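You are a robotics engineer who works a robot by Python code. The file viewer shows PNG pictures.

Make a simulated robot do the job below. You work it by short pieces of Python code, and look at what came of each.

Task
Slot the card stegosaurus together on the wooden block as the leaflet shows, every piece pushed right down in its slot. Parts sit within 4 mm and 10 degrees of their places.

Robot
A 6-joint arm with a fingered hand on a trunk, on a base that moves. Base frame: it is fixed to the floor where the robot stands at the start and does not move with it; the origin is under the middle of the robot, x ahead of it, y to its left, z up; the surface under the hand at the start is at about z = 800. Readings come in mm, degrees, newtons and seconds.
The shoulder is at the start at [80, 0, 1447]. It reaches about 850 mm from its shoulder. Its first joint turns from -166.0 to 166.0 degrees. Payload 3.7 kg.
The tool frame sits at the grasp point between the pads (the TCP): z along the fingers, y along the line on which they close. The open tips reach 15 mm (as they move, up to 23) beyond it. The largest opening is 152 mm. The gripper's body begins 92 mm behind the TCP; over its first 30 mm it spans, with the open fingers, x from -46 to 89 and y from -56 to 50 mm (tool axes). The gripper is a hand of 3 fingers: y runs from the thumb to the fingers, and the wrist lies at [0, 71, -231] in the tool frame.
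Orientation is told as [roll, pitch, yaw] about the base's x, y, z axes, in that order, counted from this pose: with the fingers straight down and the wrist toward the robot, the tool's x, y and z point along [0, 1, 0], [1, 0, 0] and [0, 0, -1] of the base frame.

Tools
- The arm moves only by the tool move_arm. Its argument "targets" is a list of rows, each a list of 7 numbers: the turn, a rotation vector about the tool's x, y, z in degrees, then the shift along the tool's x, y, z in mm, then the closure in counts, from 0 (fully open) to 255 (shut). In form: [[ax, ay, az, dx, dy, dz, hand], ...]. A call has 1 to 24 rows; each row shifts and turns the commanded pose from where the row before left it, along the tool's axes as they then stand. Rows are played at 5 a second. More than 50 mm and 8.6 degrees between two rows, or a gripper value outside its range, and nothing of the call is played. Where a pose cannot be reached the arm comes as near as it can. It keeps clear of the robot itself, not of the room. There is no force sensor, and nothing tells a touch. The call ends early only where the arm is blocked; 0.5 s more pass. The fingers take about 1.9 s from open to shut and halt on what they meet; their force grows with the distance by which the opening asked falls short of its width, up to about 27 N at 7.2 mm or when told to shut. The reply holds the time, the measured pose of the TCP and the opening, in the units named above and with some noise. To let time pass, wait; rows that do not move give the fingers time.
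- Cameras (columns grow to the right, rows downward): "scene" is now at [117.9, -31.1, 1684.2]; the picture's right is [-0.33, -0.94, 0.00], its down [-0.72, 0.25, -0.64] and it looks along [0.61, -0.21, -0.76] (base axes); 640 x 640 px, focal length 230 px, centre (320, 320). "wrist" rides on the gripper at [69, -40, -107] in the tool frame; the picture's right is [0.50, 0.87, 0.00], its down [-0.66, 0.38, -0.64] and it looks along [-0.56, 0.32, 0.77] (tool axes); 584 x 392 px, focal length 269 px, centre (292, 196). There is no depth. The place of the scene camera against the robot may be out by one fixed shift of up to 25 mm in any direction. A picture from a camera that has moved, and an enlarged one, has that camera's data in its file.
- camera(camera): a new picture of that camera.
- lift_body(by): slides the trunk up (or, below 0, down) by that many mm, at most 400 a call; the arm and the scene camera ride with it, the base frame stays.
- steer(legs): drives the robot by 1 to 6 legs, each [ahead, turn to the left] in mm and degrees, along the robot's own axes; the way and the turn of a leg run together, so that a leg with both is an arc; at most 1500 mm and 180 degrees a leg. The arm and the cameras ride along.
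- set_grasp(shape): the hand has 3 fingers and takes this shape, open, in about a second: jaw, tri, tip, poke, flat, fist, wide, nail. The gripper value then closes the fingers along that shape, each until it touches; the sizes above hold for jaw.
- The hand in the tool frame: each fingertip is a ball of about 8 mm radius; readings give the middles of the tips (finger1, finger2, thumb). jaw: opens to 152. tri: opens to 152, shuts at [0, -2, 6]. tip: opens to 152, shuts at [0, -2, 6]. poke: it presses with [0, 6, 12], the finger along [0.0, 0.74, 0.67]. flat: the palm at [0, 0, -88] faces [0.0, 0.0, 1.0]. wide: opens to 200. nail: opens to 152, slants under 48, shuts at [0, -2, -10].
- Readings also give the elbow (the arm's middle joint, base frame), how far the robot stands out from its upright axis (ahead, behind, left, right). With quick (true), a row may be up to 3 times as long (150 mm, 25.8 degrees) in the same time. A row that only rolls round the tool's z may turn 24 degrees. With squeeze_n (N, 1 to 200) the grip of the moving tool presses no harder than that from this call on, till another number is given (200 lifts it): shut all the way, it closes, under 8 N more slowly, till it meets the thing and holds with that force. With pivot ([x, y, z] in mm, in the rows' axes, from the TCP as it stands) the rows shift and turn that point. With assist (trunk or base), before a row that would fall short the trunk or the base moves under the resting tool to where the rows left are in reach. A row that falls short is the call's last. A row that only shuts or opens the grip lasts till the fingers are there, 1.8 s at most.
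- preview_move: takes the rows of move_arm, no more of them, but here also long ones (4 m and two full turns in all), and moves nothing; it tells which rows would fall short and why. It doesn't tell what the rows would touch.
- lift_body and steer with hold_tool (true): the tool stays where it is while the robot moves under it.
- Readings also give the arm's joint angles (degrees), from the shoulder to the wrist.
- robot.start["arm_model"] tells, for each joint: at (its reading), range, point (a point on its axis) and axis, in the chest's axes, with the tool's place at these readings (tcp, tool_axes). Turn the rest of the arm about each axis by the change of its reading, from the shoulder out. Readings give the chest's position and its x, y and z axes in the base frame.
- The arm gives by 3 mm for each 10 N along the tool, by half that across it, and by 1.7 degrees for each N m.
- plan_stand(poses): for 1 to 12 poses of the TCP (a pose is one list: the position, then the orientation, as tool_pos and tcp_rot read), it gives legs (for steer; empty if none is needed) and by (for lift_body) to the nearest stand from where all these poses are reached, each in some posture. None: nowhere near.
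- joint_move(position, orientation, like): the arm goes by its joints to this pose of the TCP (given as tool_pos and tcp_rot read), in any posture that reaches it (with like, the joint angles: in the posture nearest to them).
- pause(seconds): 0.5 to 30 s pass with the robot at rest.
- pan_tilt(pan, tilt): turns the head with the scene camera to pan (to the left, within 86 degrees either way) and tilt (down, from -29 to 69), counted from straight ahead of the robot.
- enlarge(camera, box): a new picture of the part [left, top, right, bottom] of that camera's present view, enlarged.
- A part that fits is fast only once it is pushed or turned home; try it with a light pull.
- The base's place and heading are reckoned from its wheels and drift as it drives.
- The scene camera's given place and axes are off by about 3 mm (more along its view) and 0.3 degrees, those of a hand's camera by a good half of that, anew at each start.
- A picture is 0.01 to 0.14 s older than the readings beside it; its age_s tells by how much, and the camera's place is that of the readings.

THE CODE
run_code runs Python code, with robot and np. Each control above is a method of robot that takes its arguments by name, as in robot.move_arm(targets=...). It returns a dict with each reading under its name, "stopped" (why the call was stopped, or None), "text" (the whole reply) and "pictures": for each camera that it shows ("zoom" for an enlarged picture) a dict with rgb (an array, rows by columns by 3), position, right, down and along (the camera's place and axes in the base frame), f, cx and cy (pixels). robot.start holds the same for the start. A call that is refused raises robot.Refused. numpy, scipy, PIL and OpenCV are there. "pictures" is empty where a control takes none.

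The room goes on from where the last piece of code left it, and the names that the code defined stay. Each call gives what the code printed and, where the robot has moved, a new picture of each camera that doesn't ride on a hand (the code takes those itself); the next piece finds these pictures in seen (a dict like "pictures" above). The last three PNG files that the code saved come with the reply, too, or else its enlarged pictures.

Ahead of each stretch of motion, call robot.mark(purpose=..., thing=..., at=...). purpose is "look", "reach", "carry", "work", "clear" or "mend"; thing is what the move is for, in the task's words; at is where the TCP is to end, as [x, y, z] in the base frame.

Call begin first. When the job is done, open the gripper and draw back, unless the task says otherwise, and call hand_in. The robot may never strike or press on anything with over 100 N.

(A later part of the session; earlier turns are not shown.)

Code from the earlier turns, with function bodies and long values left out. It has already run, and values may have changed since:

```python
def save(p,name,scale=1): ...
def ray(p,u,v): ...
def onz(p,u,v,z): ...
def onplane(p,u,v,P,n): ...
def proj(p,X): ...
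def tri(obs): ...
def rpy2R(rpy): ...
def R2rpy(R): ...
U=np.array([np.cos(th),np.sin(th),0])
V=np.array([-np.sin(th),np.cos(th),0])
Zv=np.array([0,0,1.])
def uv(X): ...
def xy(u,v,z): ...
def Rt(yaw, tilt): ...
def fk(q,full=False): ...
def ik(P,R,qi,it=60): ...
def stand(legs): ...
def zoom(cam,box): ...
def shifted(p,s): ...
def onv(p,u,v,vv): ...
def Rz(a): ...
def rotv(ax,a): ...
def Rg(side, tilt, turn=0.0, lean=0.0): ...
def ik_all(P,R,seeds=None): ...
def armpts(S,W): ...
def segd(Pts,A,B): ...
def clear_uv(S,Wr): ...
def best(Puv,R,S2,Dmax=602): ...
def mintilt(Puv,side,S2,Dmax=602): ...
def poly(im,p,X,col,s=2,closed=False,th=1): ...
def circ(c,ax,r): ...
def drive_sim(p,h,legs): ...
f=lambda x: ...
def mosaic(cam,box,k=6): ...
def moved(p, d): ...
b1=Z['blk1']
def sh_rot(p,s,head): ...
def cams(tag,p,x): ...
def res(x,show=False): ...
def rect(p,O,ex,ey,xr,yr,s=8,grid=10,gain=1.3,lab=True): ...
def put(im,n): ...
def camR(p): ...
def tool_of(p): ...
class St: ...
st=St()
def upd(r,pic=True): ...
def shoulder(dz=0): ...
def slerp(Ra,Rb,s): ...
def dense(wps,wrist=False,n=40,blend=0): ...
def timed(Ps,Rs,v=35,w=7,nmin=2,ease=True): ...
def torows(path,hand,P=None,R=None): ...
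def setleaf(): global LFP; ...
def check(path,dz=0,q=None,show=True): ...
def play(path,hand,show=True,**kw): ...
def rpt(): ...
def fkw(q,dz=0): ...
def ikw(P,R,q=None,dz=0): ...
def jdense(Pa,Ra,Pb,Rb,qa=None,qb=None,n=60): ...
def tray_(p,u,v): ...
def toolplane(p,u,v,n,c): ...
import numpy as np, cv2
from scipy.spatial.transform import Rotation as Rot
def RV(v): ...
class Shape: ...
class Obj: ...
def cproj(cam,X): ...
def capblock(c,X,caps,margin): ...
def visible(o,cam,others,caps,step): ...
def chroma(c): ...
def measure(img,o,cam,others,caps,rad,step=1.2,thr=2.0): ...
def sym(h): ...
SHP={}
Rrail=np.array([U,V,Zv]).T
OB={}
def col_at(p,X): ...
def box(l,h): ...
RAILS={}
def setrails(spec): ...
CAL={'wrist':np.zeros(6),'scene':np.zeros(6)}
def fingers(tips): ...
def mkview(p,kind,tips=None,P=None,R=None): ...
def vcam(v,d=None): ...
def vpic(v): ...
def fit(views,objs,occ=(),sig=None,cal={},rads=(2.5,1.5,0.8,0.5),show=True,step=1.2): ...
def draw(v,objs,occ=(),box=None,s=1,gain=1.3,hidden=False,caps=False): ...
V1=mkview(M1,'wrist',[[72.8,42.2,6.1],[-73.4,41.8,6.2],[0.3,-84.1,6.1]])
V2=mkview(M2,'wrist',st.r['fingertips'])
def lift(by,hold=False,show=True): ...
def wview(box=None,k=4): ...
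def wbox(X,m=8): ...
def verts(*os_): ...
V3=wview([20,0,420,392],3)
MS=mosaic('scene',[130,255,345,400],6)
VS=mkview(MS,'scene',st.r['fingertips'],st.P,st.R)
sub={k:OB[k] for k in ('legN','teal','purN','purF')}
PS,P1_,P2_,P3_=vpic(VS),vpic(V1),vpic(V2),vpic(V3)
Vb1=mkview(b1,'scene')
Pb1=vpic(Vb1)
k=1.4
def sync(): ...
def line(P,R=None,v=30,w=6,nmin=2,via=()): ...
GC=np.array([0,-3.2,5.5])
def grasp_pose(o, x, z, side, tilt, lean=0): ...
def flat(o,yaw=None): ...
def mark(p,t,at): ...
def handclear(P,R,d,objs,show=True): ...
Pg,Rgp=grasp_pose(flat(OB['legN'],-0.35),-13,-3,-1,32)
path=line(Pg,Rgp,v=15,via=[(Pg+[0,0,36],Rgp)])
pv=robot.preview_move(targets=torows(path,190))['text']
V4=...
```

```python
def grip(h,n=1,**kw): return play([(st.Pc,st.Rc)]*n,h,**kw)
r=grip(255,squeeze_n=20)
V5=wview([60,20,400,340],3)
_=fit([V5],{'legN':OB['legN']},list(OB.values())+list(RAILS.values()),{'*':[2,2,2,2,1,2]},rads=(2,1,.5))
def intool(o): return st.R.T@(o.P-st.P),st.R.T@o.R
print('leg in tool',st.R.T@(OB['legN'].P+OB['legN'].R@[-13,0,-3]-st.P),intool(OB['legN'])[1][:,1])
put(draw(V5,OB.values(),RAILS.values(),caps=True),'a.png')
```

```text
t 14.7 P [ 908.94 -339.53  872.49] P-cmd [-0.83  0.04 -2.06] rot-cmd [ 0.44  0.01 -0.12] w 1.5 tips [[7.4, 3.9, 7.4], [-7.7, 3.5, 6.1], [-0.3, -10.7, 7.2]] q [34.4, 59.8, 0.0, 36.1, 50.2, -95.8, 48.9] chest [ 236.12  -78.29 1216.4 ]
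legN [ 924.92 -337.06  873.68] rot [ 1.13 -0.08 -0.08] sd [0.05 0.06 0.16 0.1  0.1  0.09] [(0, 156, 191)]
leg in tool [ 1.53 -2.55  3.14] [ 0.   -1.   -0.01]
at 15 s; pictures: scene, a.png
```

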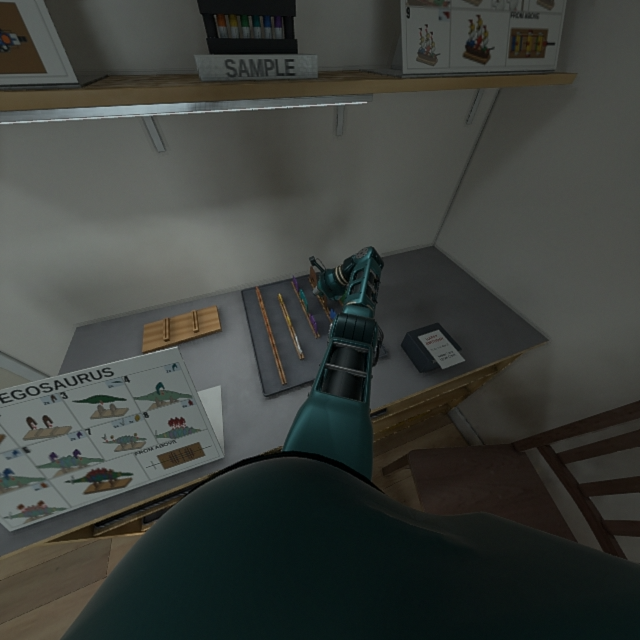

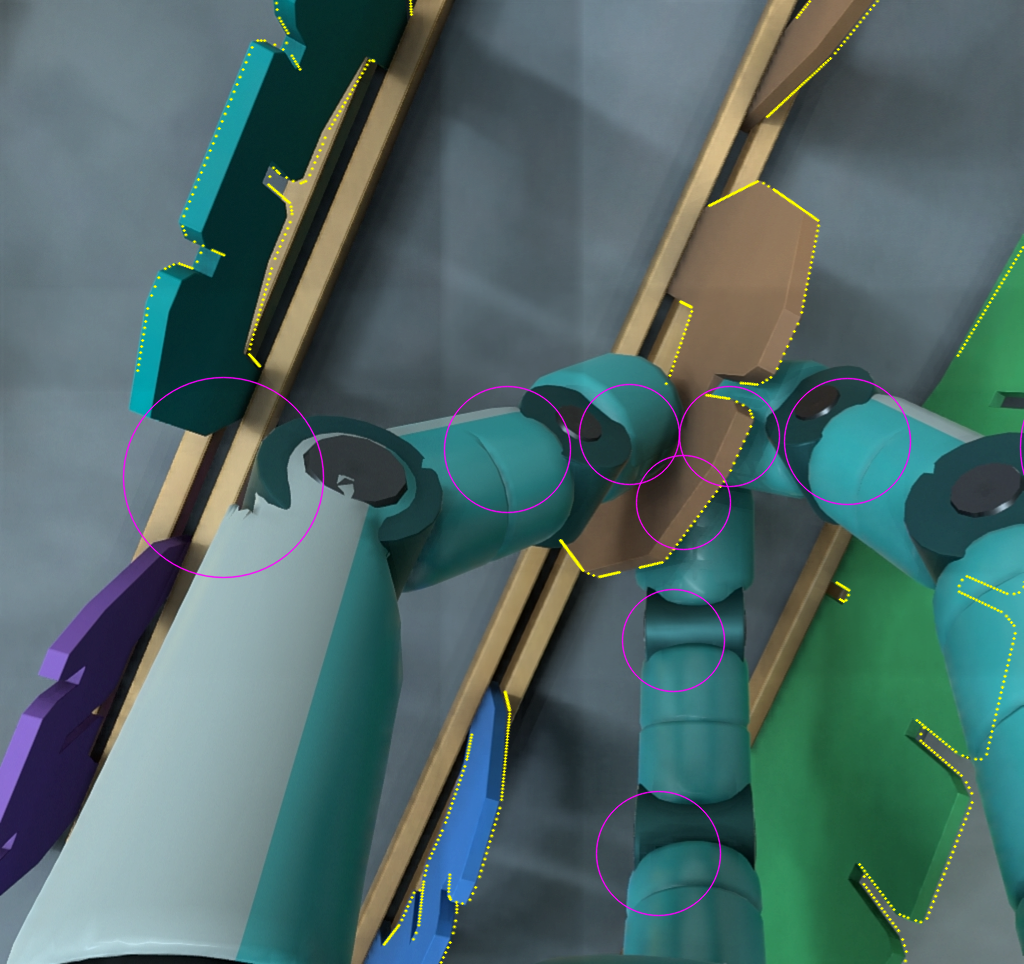

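```python
def capat(v,q):
    c=vcam(v);d=c[1]@np.array([(q[0]-c[3])/c[2],(q[1]-c[4])/c[2],1]);o=v['TR'].T@(c[0]-v['TP']);d=v['TR'].T@d;return o+d*(8.5-o[0])/d[0]
print(capat(V5,(355,470)),capat(V5,(578,422)),'|',capat(V4,(213,436)),capat(V4,(475,380)),'|',capat(V3,(286,486)),capat(V3,(558,426)))
HELD=intool(OB['legN'])
def carry(n): o=OB[n];o.P=st.P+st.R@HELD[0];o.R=st.R@HELD[1]
mark('carry','first leg piece',xy(961,109,892))
r=lift(120);carry('legN')
V6=wview([150,60,350,260],6)
_=fit([V6],{'legN':OB['legN']},[],{'*':[2,2,2,2,1,2]},rads=(2,1,.5))
print('leg in tool',st.R.T@(OB['legN'].P+OB['legN'].R@[-13,0,-3]-st.P),intool(OB['legN'])[1][:,1])
put(draw(V6,[OB['legN']]),'a.png')
VS2=mkview(mosaic('scene',[290,230,385,325],6),'scene',st.r['fingertips'],st.P,st.R);put(draw(VS2,[OB['legN']],s=1.5,gain=1.6),'b.png')
```

```text
[  8.5  -44.26 -36.3 ] [  8.5  -21.93  -9.72] | [  8.5  -56.97 -39.39] [  8.5  -36.61 -10.93] | [  8.5  -60.71 -40.51] [  8.5  -41.51 -11.63]
t 16.8 P [ 908.23 -341.3   990.2 ] P-cmd [-1.54 -1.73 -4.35] rot-cmd [ 0.43  0.05 -0.22] w 2.9 tips [[6.3, 3.1, 4.5], [-5.6, 3.7, 3.3], [0.9, -9.1, 6.3]] q [34.4, 59.9, 0.0, 35.8, 50.2, -95.7, 48.7] chest [ 236.36  -78.96 1335.4 ]
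legN [ 923.4  -339.17  992.14] rot [-0.76  0.04 -1.25] sd [0.05 0.05 0.13 0.08 0.09 0.07] [(0, 187, 193)]
leg in tool [ 1.26 -2.39  2.05] [-0.   -1.    0.02]
at 17 s; pictures: scene, a.png, b.png
```

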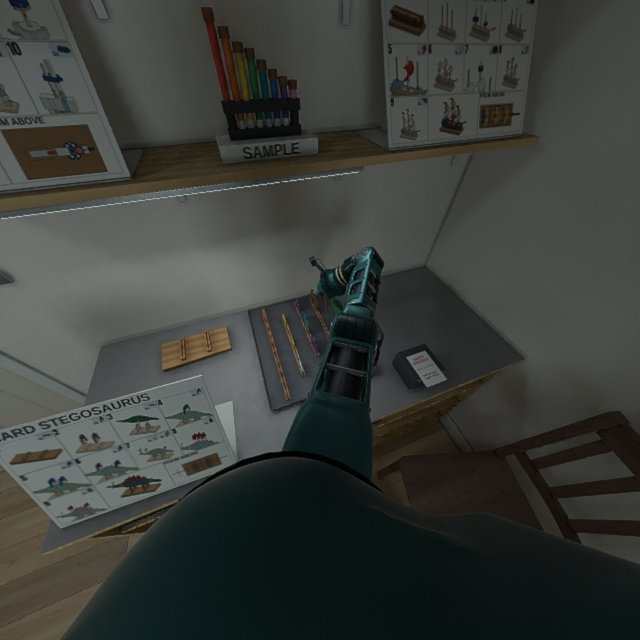

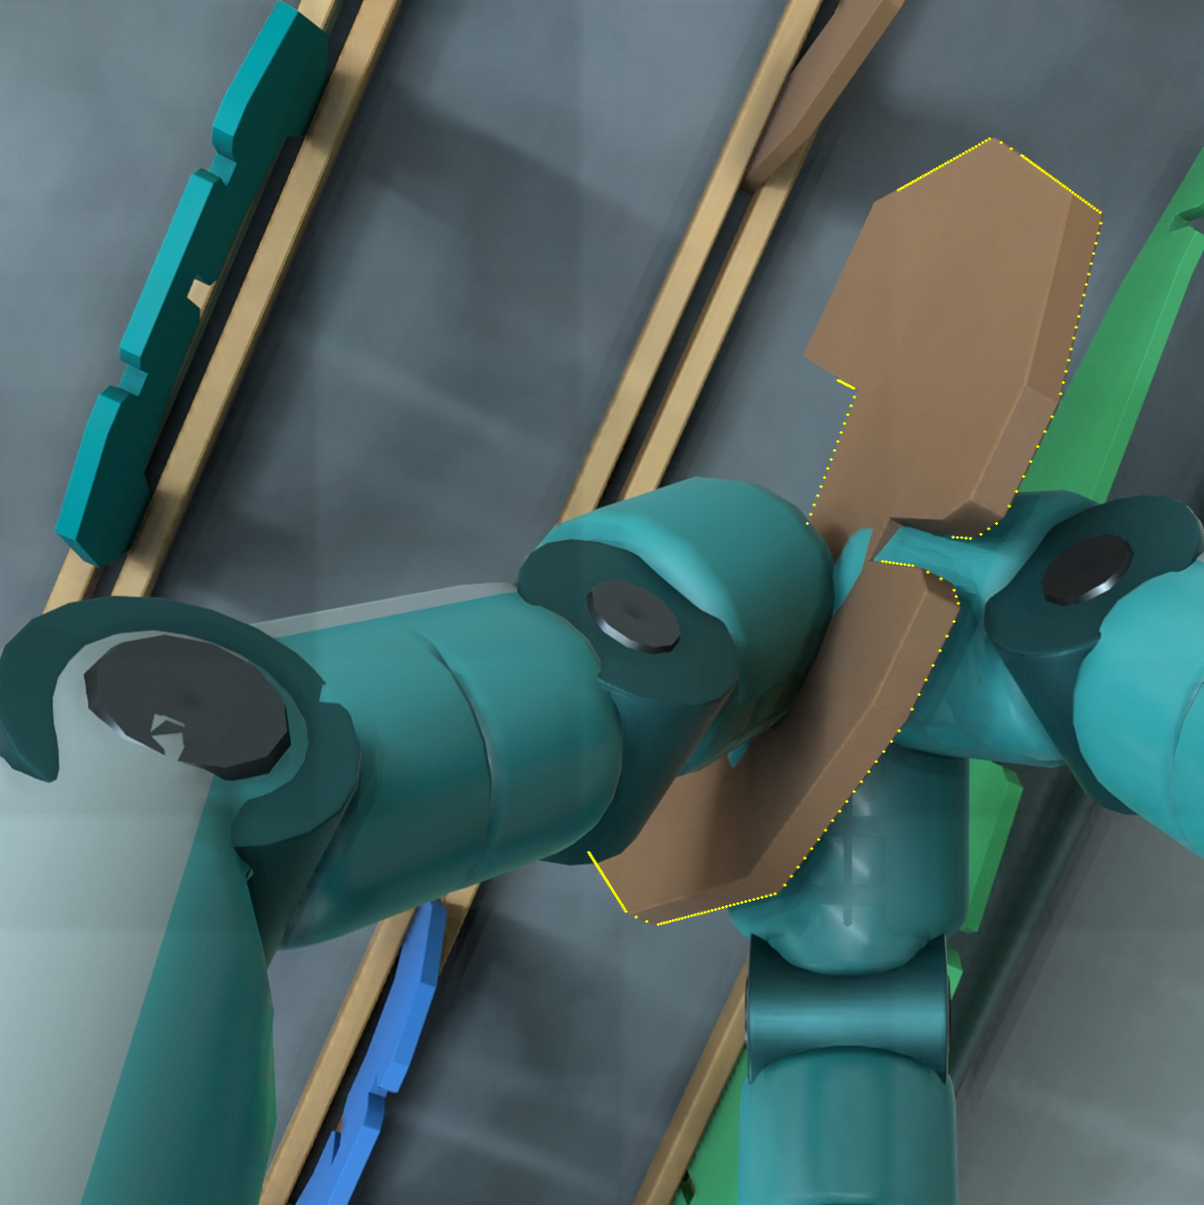

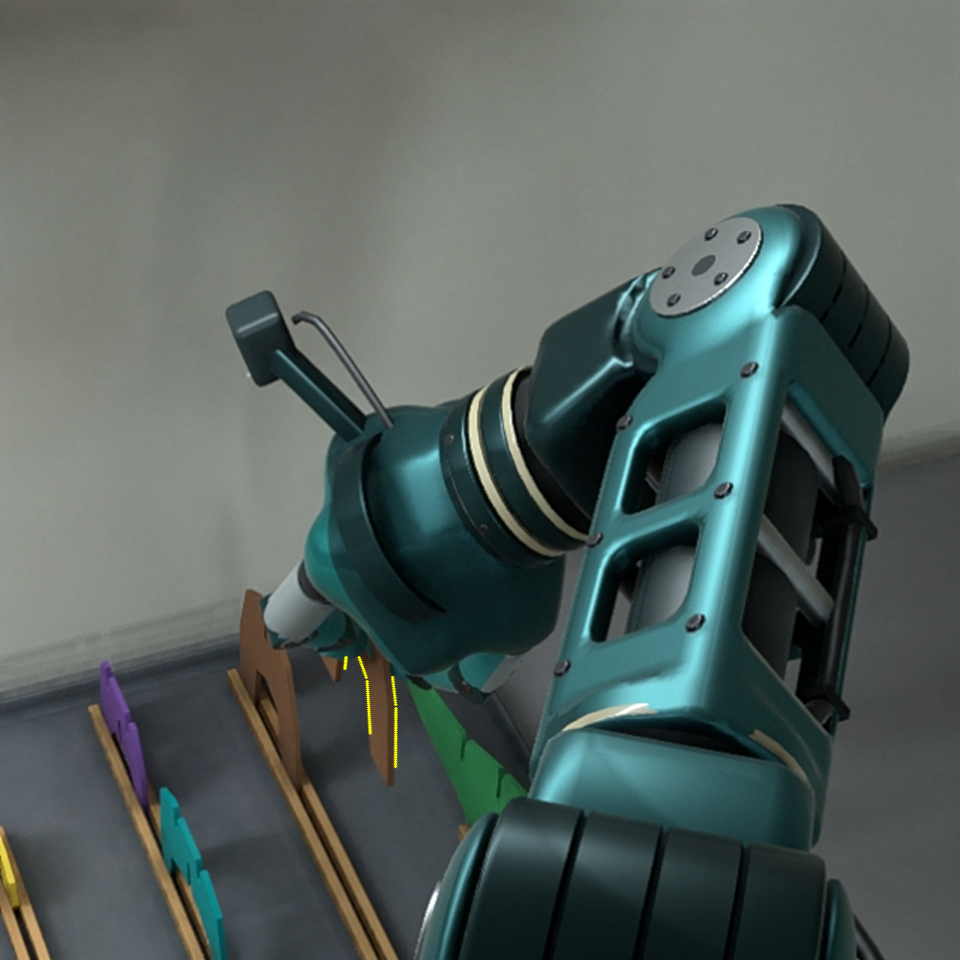

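```python
def fingers(tips):
    caps=[]
    for i,tp in enumerate(np.array(tips,float)):
        e=np.array([[.866,.5,0],[-.866,.5,0],[0,-1,0]][i]);d=tp@e
        A=e*46+[0,0,-92];k=[10.7,27.6,34,84]
        Dj=e*(d+np.interp(d,k,[11.2,9,7.5,-1.5]))+[0,0,np.interp(d,k,[-9.7,-10.9,-11.6,-14.2])];Kj=e*np.interp(d,k,[44.3,57,60.7,70.8])+[0,0,np.interp(d,k,[-36.3,-39.4,-40.5,-46.4])]
        caps+=[(tp,Dj,8.8),(Dj,Kj,9.5),(Kj,A,11.5)]
    return caps
def viewfit(v,objs,occ=(),sig=(2,2,2,.3,.3,.3),rads=(2,1,.5),keep=False):
    k=v['kind'];c0=CAL[k].copy()
    fit([v],objs,occ,{'*':[1e-3]*6},{k:list(sig)},rads=rads,show=False);c1=vcam(v);CAL[k]=c0;c=vcam(v)
    dR=c1[1]@c[1].T;Xm=np.mean([o.P for o in objs.values()],0)
    # shift that the scene seems to have, at the objects
    print('view corr: pos',uv(c1[0]-c[0]),'rot',uv(np.degrees(Rot.from_matrix(dR).as_rotvec())),'at objs',uv(dR@(Xm-c[0])+c1[0]-Xm))
    if keep:
        v['R0']=dR@v['R0'];v['P0']=v['P0']+c1[0]-vcam(v)[0]
        if v['TP'] is not None and k=='wrist': v['TR']=dR@v['TR'];v['TP']=dR@(v['TP']-c[0])+c1[0]
stat={k:OB[k] for k in ('teal','body','legF','blueF','purN')}
for v in (V1,V2,V3,V4,V5,V6): viewfit(v,stat,list(RAILS.values())+([OB['legN']] if v is V6 else []))
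def rectobj(v,o,xr,yr,s=12,**kw):
    sg=np.sign(o.R[:,1]@(vcam(v)[0]-o.P));return rect(vpic(v),o.P+o.R[:,1]*sg*1.5,o.R[:,0],o.R[:,2],xr,yr,s,**kw)
put(rectobj(V6,OB['legN'],(-10,55),(-80,-20),14,grid=5),'a.png')
```

```text
view corr: pos [-0.32 -0.17  0.41] rot [ 0.1  -0.04  0.  ] at objs [-0.18  0.14  0.24]
view corr: pos [0.19 0.77 0.14] rot [-0.1   0.02 -0.03] at objs [0.05 0.07 0.2 ]
view corr: pos [ 0.03 -0.08 -0.42] rot [-0.01 -0.    0.01] at objs [ 0.04 -0.11 -0.42]
view corr: pos [ 0.14  0.97 -0.49] rot [-0.47 -0.05 -0.03] at objs [ 0.26 -0.25 -0.36]
view corr: pos [-0.27  0.18  0.12] rot [-0.24 -0.22 -0.04] at objs [ 0.29 -0.43  0.1 ]
view corr: pos [0.53 2.29 0.94] rot [-0.26 -0.07  0.06] at objs [0.85 1.04 0.99]
at 17 s; pictures: a.png
```

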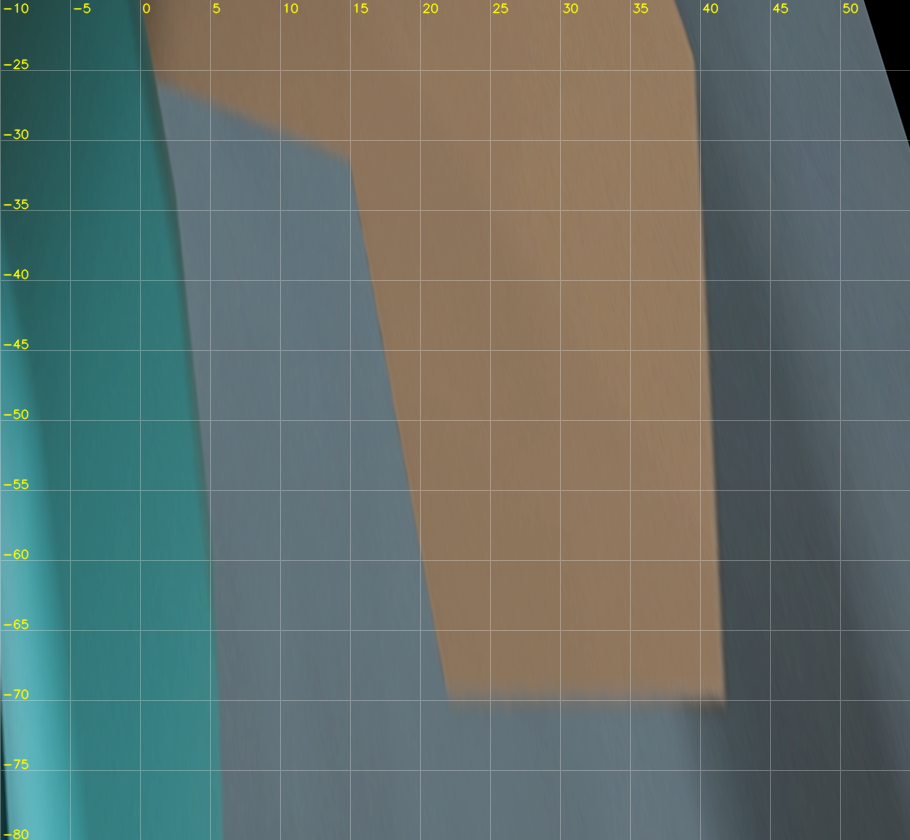

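```python
SHP['leg']=Shape(sym([(0,-25.8),(15,-31.8),(22,-70),(41.6,-70),(39.7,-24.8),(27.8,8),(12,18),(3.4,18),(1.8,14),(1.8,0)]))
SHP['legR']=Shape(SHP['leg'].p,ymin=-59);OB['legN'].shape=SHP['leg'];OB['legF'].shape=SHP['legR']
class Block:
    """origin: middle of the holders' top plane; x along the slots"""
    def __init__(s,sl=84,sw=4.6,hl=95,hw=16,hh=13,bl=240,bw=115,bt=17,sp=45,outer=True):
        s.__dict__.update(locals());s.p=np.array([[-bw/2,-hh],[bw/2,0]]);s.t=bl
        s.boxes=[(np.array([-hl/2,y-hw/2,-hh]),np.array([hl/2,y+hw/2,0])) for y in (-sp,sp)]+[(np.array([-bw/2,-bl/2,-hh-bt]),np.array([bw/2,bl/2,-hh]))]
    def samples(s,c,step):
        P=[];T=[];N=[]
        def rectangle(cy,a,b,z,st_):
            for A,B,n in (((-a,-b),(a,-b),(0,-1)),((a,-b),(a,b),(1,0)),((a,b),(-a,b),(0,1)),((-a,b),(-a,-b),(-1,0))):
                A=np.array(A);B=np.array(B);L=np.linalg.norm(B-A);m=max(4,int((L-1)/st_));t=(B-A)/L;xs=A+np.outer(0.5+(np.arange(m)+.5)/m*(L-1),t)
                P.append(np.c_[xs[:,0],xs[:,1]+cy,np.full(m,z)]);T.append(np.tile([*t,0],(m,1)));N.append(np.tile([*n,1],(m,1)))
        for y in (-s.sp,s.sp):
            rectangle(y,s.sl/2,s.sw/2,0,step*1.5)
            if s.outer: rectangle(y,s.hl/2,s.hw/2,0,step*3)
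        if s.outer: rectangle(0,s.bw/2,s.bl/2,-s.hh,step*5)
        P=np.vstack(P);return P,np.vstack(T),np.vstack(N),np.zeros(len(P),int)
    def blocks(s,c,X,margin=0.):
        out=np.zeros(len(X),bool);d=X-c
        for lo,hi in s.boxes:
            with np.errstate(divide='ignore',invalid='ignore'): t1=(lo-c)/d;t2=(hi-c)/d
            out|=np.maximum(np.minimum(t1,t2).max(1),0)<np.minimum(np.maximum(t1,t2).min(1),1)
        return out
    def sdf3(s,X):
        return np.min([np.linalg.norm(np.maximum(np.abs(X-(lo+hi)/2)-(hi-lo)/2,0),axis=-1) for lo,hi in s.boxes],0)
BLK=Obj(Block(),xy(974.6,157.4,832.5),Rz(2.3)@Rrail)
def target(name):
    if name=='legH': return BLK.P+BLK.R@[0,-45,-13+70],BLK.R
    if name=='legT': return BLK.P+BLK.R@[0,45,-13+70],BLK.R
def toolfor(Po,Ro,held=None):
    held=held or HELD;R=Ro@held[1].T;return Po-R@held[0],R
HELD=intool(OB['legN']);sync()
Pt,Rt_=toolfor(*target('legH'));print(uv(Pt))
Ph=Pt+[0,0,55]
Ps,Rs=jdense(st.Pc,st.Rc,Ph,Rt_)
path=line(Ph,Rt_,v=38,via=[(Ph+xy(-5,-110,45),Rt_)]);rep,q=check(path);check([(Pt+[0,0,25],Rt_),(Pt,Rt_),(Pt-[0,0,5],Rt_)],q=q)
print(len(path),robot.preview_move(targets=torows(path,255))['text'])
```

```text
[961.4  109.4  887.52]
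   u v z  D err leaf | joints
   [ 910 -330  990  589    0  304   33   57   42   50  -97   52]
   [ 918 -270  990  568    0  264   28   51   55   51  -98   61]
   [ 928 -200  989  550    0  225   21   46   64   50  -96   68]
   [ 938 -130  989  540    0  190   13   44   69   48  -93   74]
   [948 -59 988 538   0 152   6  44  69  45 -88  78]
   [957  10 983 546   0 113  -2  45  66  43 -82  82]
   [960  76 956 562   0  72  -9  46  58  40 -73  82]
   [961 109 943 574   0  54 -12  47  52  40 -67  82]
   [961 109 943 574   0  54 -12  47  52  40 -67  82]
  maxD 589.4 maxerr 0.0 minleaf 54
   u v z  D err leaf | joints
   [961 109 913 585   0  46 -12  47  45  42 -62  77]
   [961 109 888 595   0  41 -12  49  37  45 -57  71]
   [961 109 883 597   0  41 -12  49  35  45 -56  70]
   [961 109 883 597   0  41 -12  49  35  45 -56  70]
  maxD 597.1 maxerr 0.0 minleaf 41
15 every row is in reach
fingertips at the last pose, as now bent (base frame): [[970.0, -95.0, 942.0], [959.0, -94.0, 937.0], [968.0, -81.0, 939.0]]
at 17 s; pictures: scene
```

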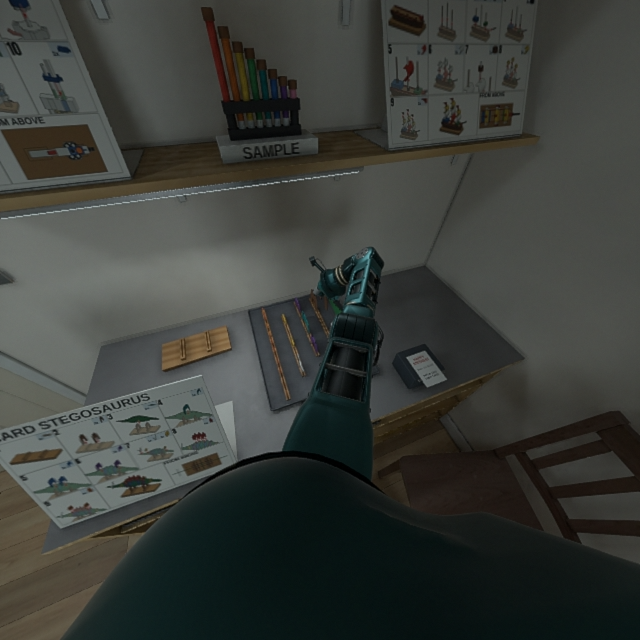

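```python
VS3=mkview(mosaic('scene',[150,285,345,400],6),'scene',st.r['fingertips'],st.P,st.R)
Pa=Pt+xy(-2,-42,62)
path=line(Pa,Rt_,v=40,via=[(Pa+xy(-10,-120,38),Rt_)]);rep,q=check(path,show=False);print(rep[:,5].min(),rep[:,4].max())
r=play(path,255,squeeze_n=12);carry('legN')
V7=wview([40,0,350,330],5)
_=fit([V7],{'legN':OB['legN']},[],{'*':[2,2,2,2,1,2]},rads=(2,1,.5))
print('leg in tool',st.R.T@(OB['legN'].P+OB['legN'].R@[-13,0,-3]-st.P),intool(OB['legN'])[1][:,1])
put(draw(V7,[OB['legN'],BLK]),'a.png')
```

```text
73.73539769739284 0.04361464606834105
t 20.0 P [957.78  68.63 948.9 ] P-cmd [-1.61  1.23 -0.62] rot-cmd [-0.01 -0.11  0.44] w 3.0 tips [[6.4, 4.7, 6.2], [-7.6, 3.4, 3.4], [0.9, -9.1, 6.3]] q [-7.9, 45.4, 0.0, 57.1, 41.3, -72.5, 80.0] chest [ 236.22  -78.78 1335.4 ]
legN [973.    71.78 950.91] rot [-1.72 -0.72  2.56] sd [0.04 0.05 0.14 0.06 0.06 0.07] [(0, 224, 236)]
leg in tool [ 1.41 -2.32  2.29] [-0.01 -1.    0.05]
at 20 s; pictures: scene, a.png
```

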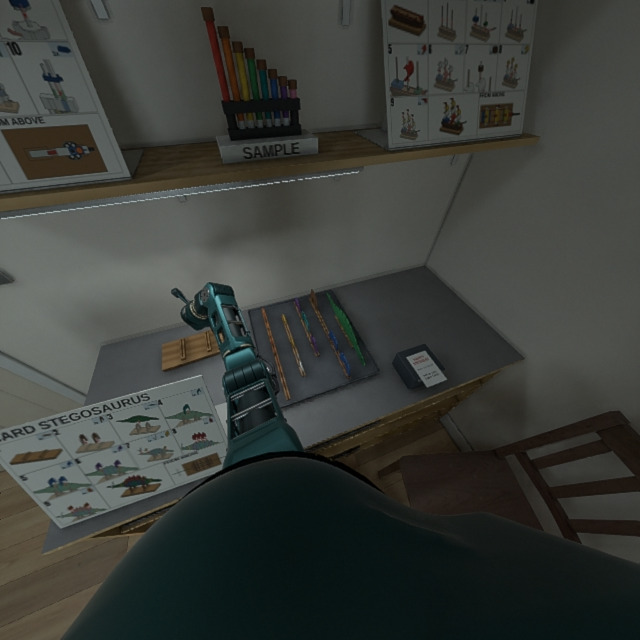

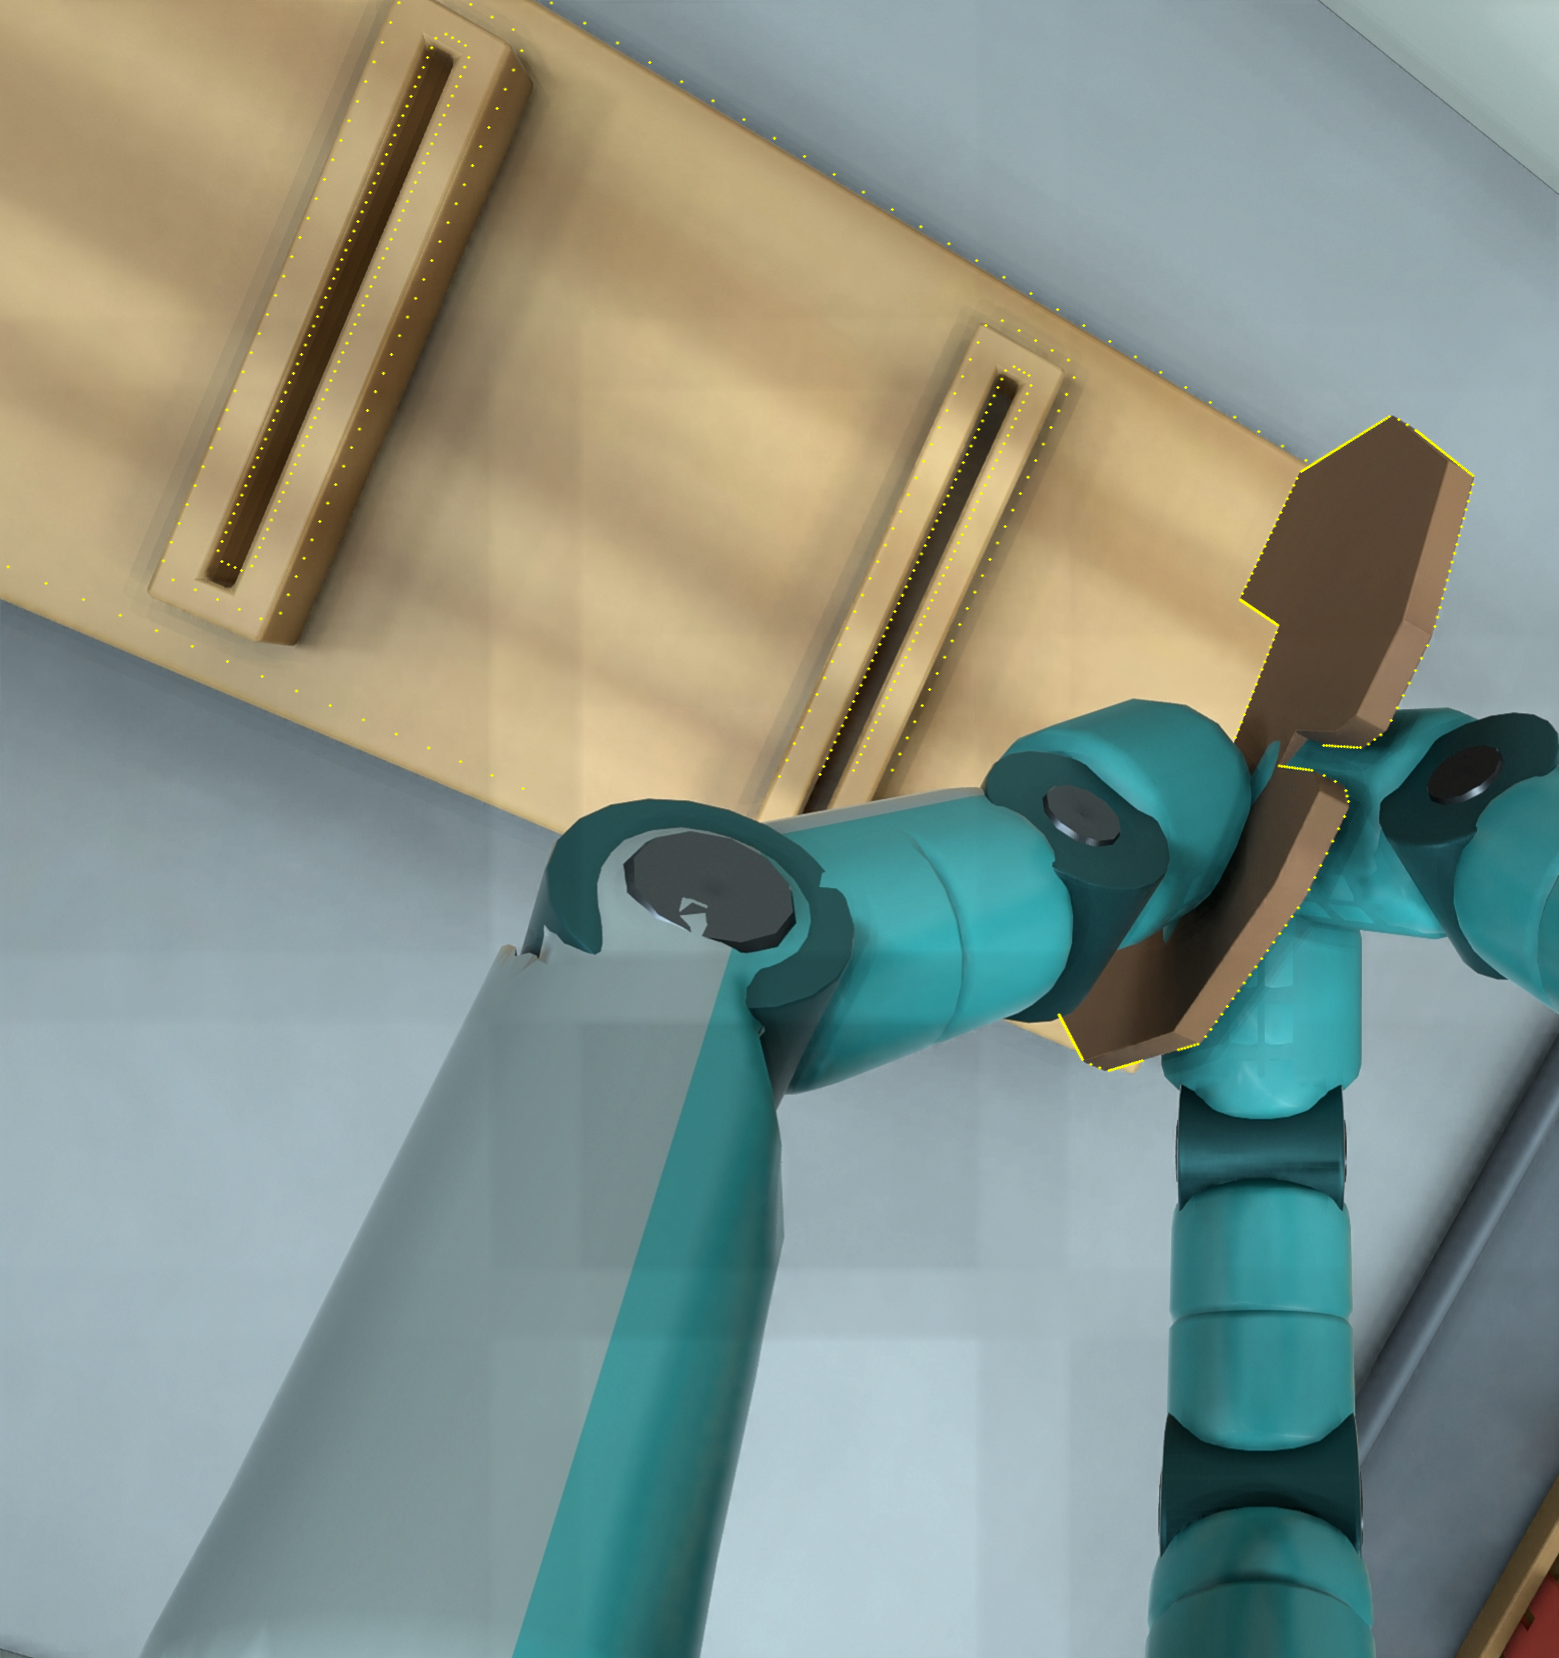

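```python
im=rect(vpic(V7),BLK.P,BLK.R[:,0],BLK.R[:,1],(-70,70),(-62,62),12,grid=5,gain=1.0);put(im,'a.png')
```

```text
at 20 s; pictures: a.png
```

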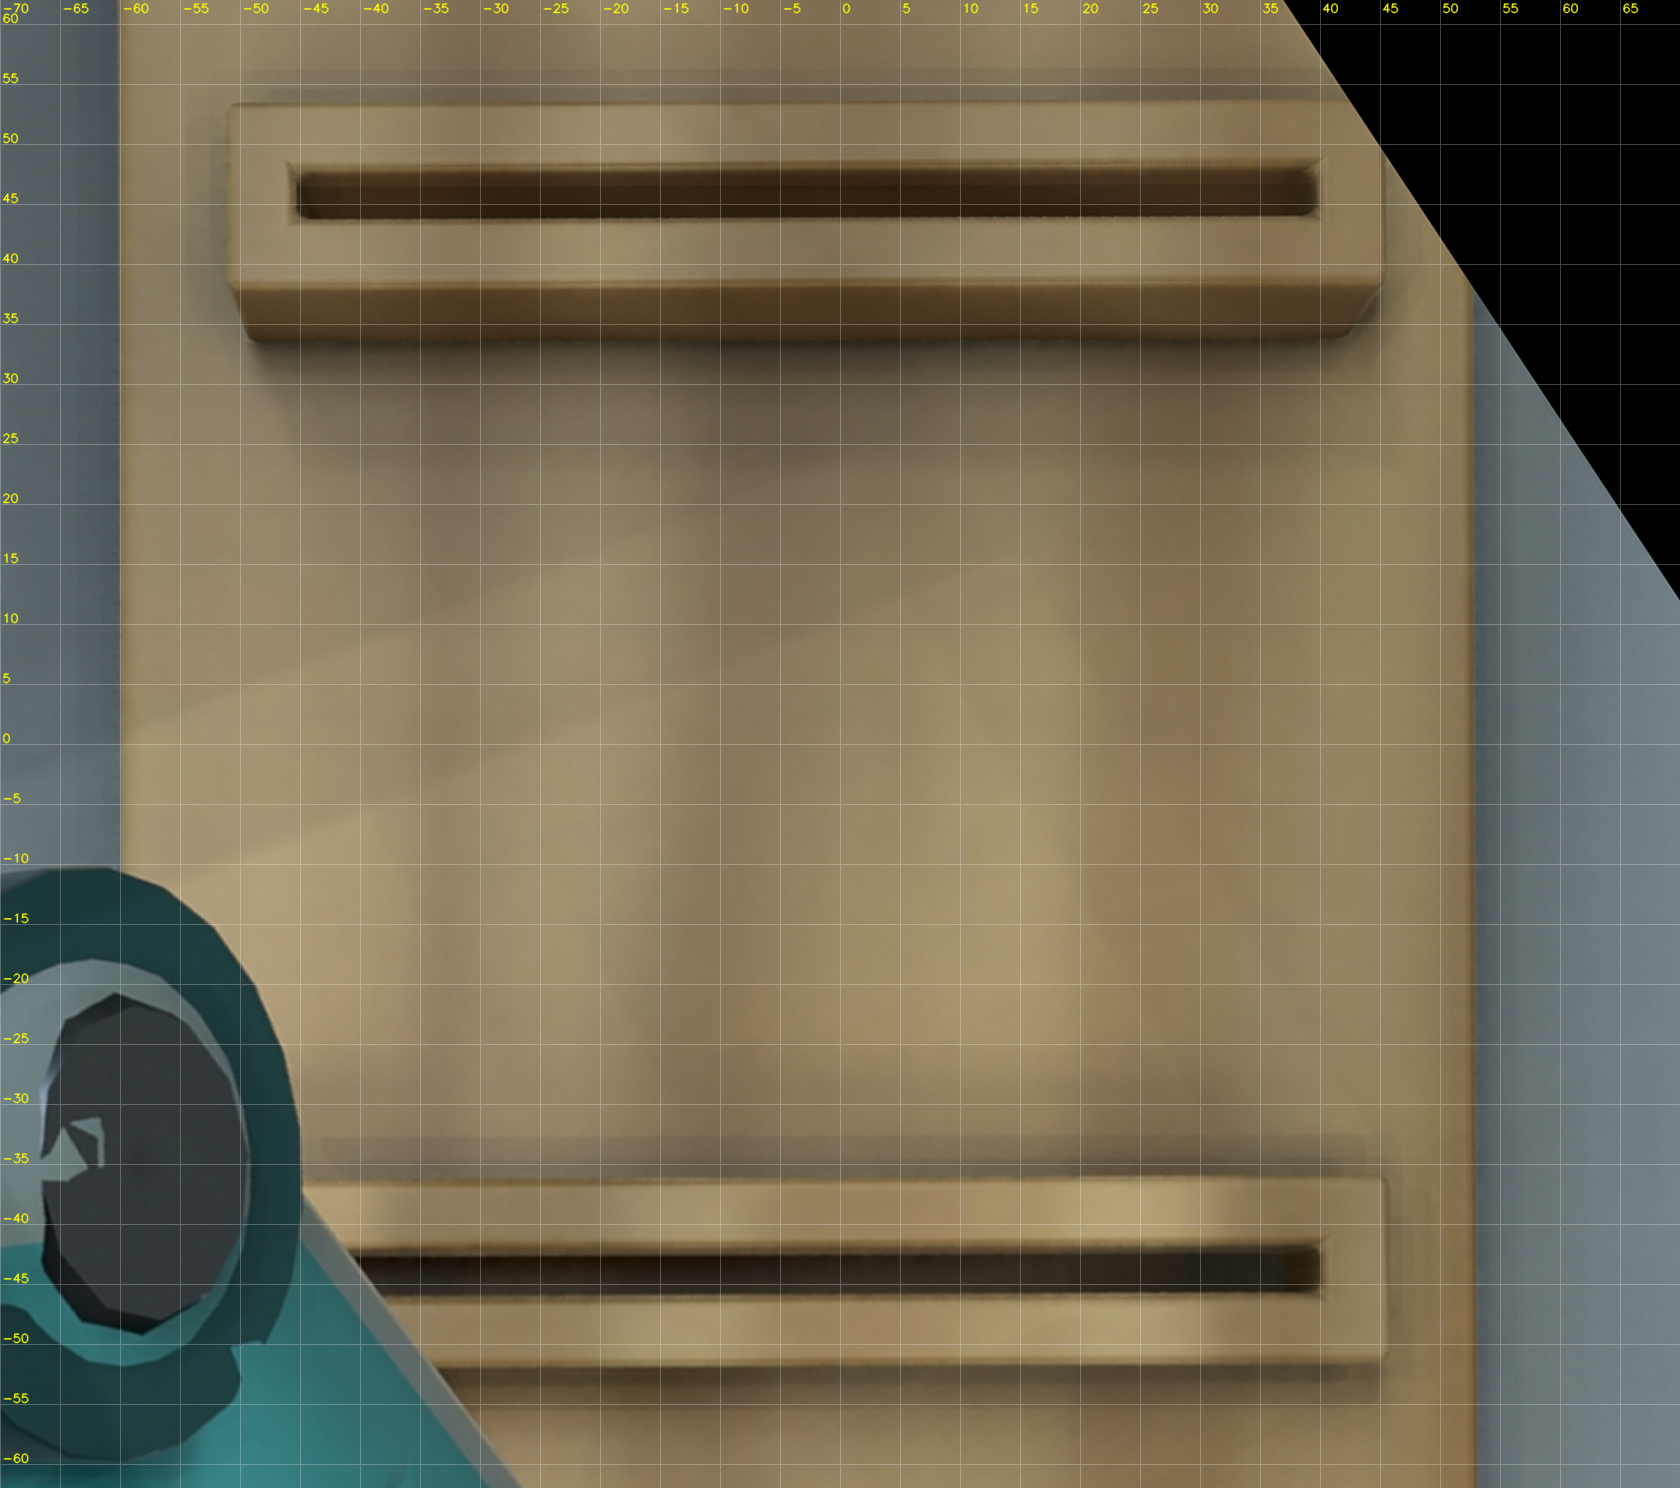

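```python
BLK.shape=Block(sl=85.3,sw=3.9,hl=96.4,hw=15.6,hh=14,bw=120,bl=240);BLK.P=BLK.P+BLK.R@[-2.8,0.9,0]
_=fit([V7],{'blk':BLK},[OB['legN']],{'*':[2,2,2,.1,.1,1]},rads=(1.5,1,.5,.4))
def target(name):
    if name=='legH': return BLK.P+BLK.R@[0,-45,-14+70],BLK.R
    if name=='legT': return BLK.P+BLK.R@[0,45,-14+70],BLK.R
HELD=intool(OB['legN']);sync()
Pt,Rt_=toolfor(*target('legH'));print(uv(Pt))
Ph=Pt+[0,0,14+5]
path=line(Ph,Rt_,v=16,via=[(Ph+[0,0,14],Rt_)]);rep,q=check(path,show=False);print(rep[:,5].min(),rep[:,4].max())
r=play(path,255);carry('legN')
r=robot.pan_tilt(pan=40,tilt=50);upd(r)
V8=wview([70,0,340,260],6)
_=fit([V8],{'legN':OB['legN'],'blk':BLK},[],{'legN':[2,2,2,2,1,2],'blk':[2,2,2,.1,.1,1]},rads=(2,1,.5,.4))
def rel(o,tg):
    Po,Ro=tg;d=Ro.T@(o.P-Po);a=np.degrees(Rot.from_matrix(Ro.T@o.R).as_rotvec());return d,a
def relpt(o,tg,pts): return [tg[1].T@(o.P+o.R@[x,0,z]-tg[0])-[x,0,z] for x,z in pts]
print(rel(OB['legN'],target('legH')),relpt(OB['legN'],target('legH'),[(-41,-70),(41,-70)]))
put(draw(V8,[OB['legN'],BLK],gain=1.1),'a.png')
```

```text
blk [971.89 158.48 831.66] rot [ 0.07 -0.02  2.45] sd [0.06 0.03 0.1  0.09 0.08 0.04] [(0, 299, 327)]
[958.55 110.39 885.69]
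45.812470656658604 0.03729404889328335
t 22.0 P [959.95 111.49 905.83] P-cmd [1.4  1.1  1.14] rot-cmd [-0.21 -0.13  0.06] w 3.0 tips [[6.4, 4.7, 6.2], [-7.0, 4.0, 5.0], [0.9, -9.1, 6.3]] q [-11.9, 48.1, 0.0, 41.9, 44.8, -60.8, 74.3] chest [ 236.08  -78.61 1335.4 ]
legN [975.6  114.54 908.04] rot [-0.17 -0.1   2.59] sd [0.04 0.05 0.16 0.07 0.06 0.07] [(0, 213, 237)]
blk [972.26 158.82 832.64] rot [ 0.05 -0.01  2.6 ] sd [0.08 0.03 0.1  0.09 0.09 0.04] [(0, 202, 246)]
(array([ 1.34,  0.69, 19.44]), array([-0.22, -0.09, -0.  ])) [array([ 1.45,  0.42, 19.38]), array([ 1.45,  0.41, 19.5 ])]
at 24 s; pictures: scene, a.png
```

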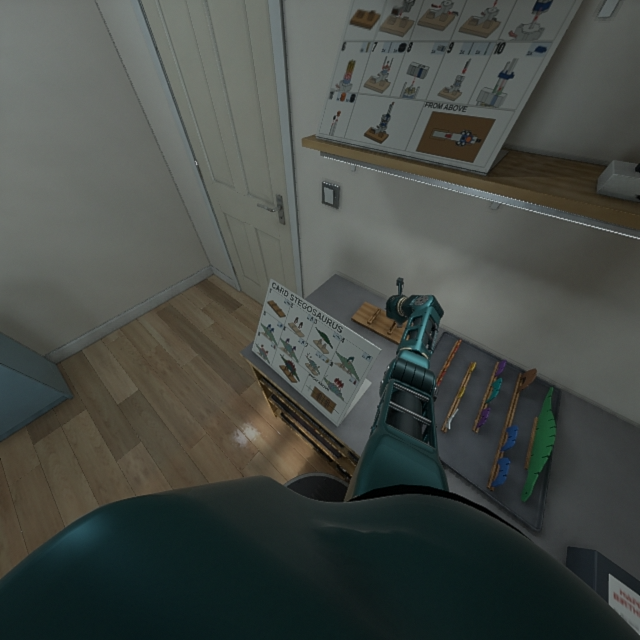

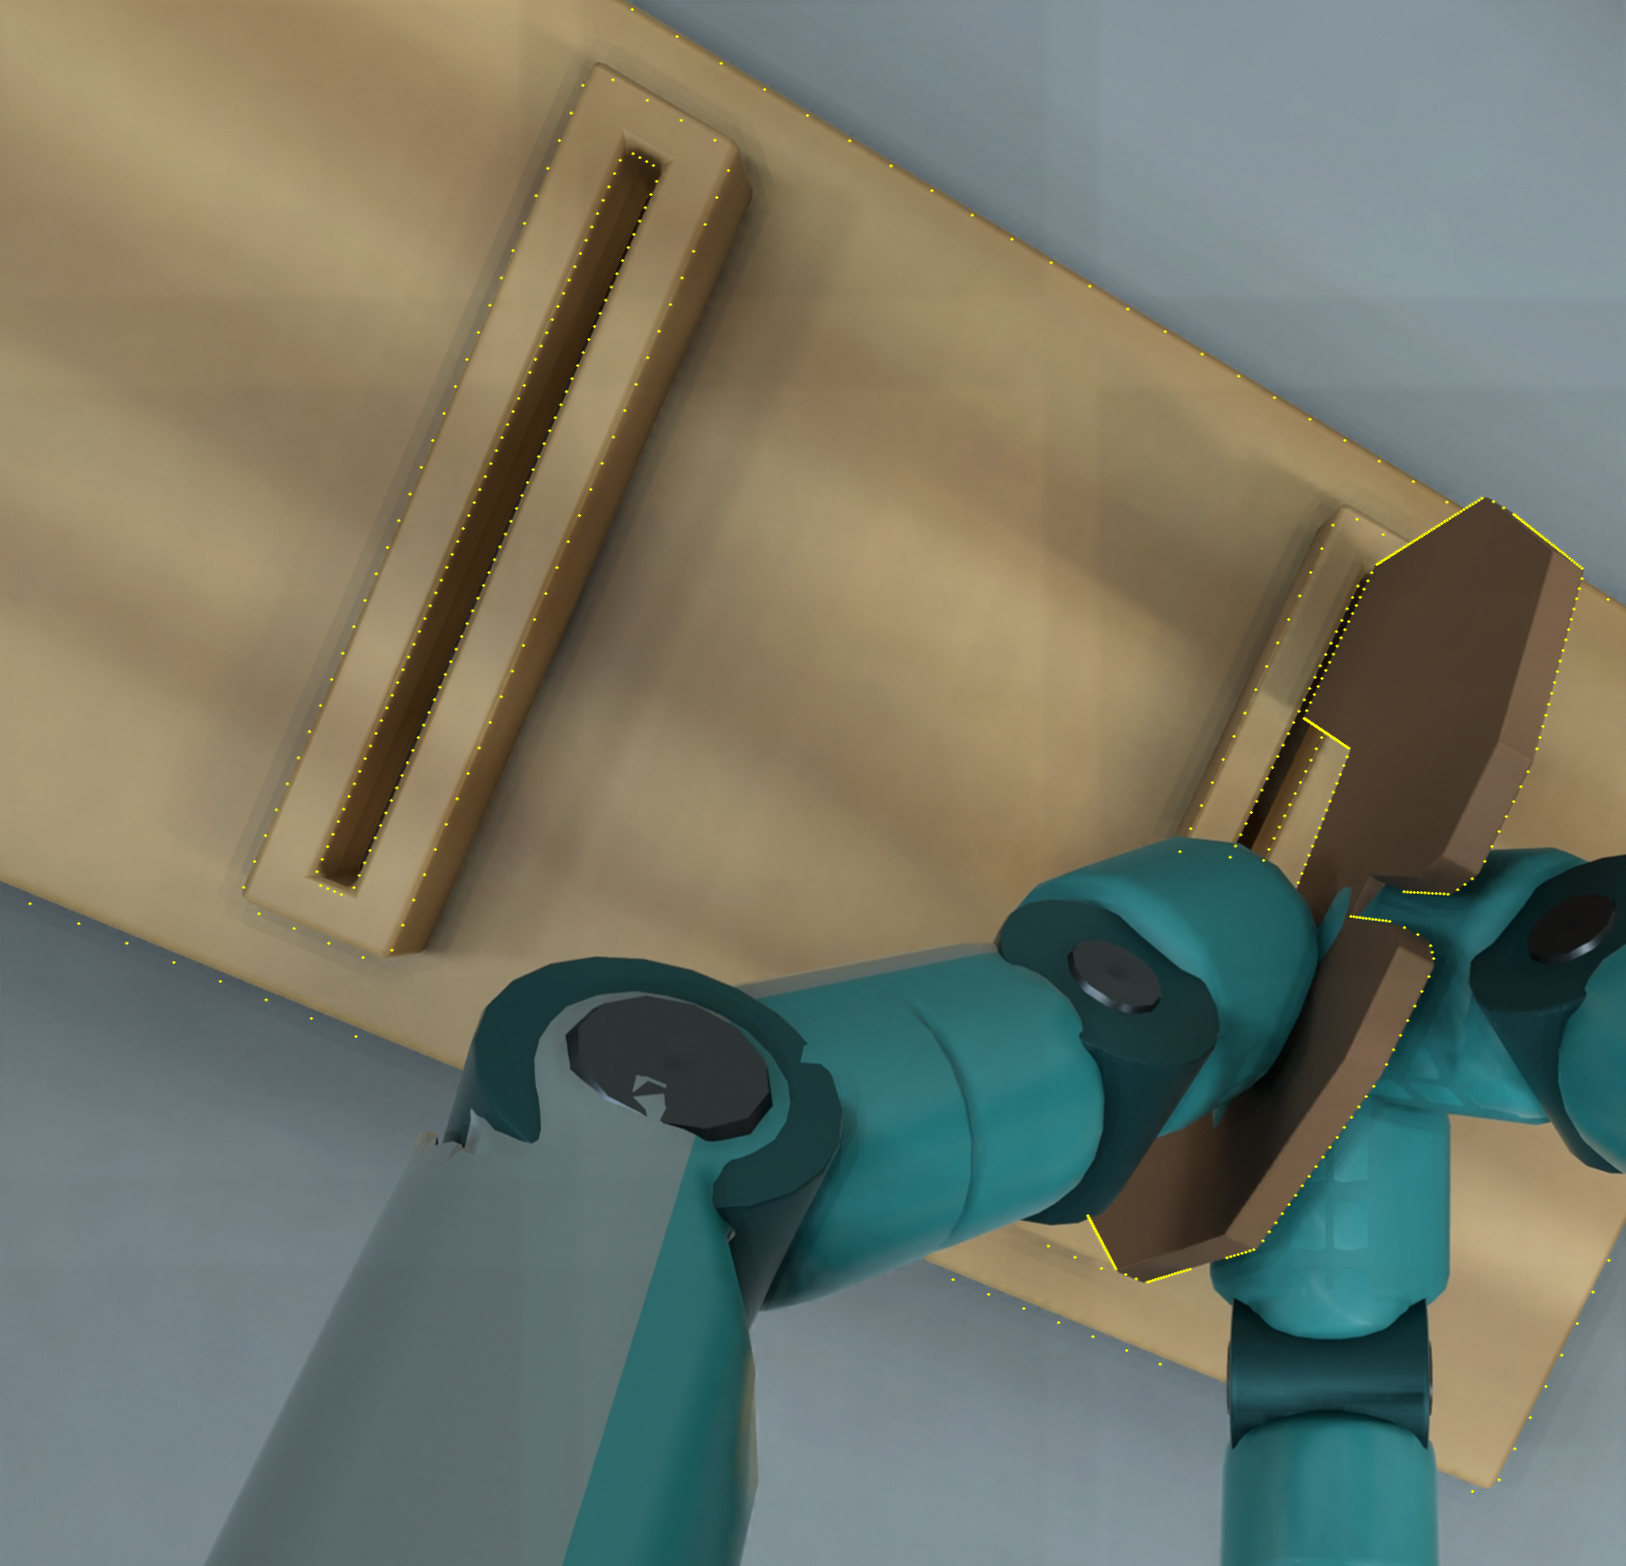

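```python
BLK.P=BLK.P+BLK.R@[0.8,0,-1]
_=fit([V8],{'blk':BLK},[OB['legN']],{'blk':[2,2,2,.1,.1,1]},rads=(2,2,1.5,1,.7,.5))
print(rel(OB['legN'],target('legH')),relpt(OB['legN'],target('legH'),[(-41,-70),(41,-70)]))
im1=rect(vpic(V8),BLK.P,BLK.R[:,0],BLK.R[:,1],(-65,65),(33,57),13,grid=5,gain=1.1);im2=rect(vpic(V8),BLK.P,BLK.R[:,0],BLK.R[:,1],(-65,65),(-57,-33),13,grid=5,gain=1.4)
put(np.vstack([im1,im2]),'a.png')
VS4=mkview(zoom('scene',[335,265,441,371]),'scene',st.r['fingertips'],st.P,st.R)
put(draw(VS4,[OB['legN'],BLK],box=(60,130,460,530),s=3.5,gain=1.5),'b.png')
```

```text
blk [973.04 158.9  832.32] rot [ 0.09 -0.06  2.48] sd [0.06 0.03 0.08 0.08 0.08 0.04] [(0, 229, 246)]
(array([ 0.72,  0.68, 19.78]), array([-0.25, -0.04,  0.11])) [array([ 0.76,  0.29, 19.75]), array([ 0.76,  0.45, 19.81])]
at 24 s; pictures: a.png, b.png
```

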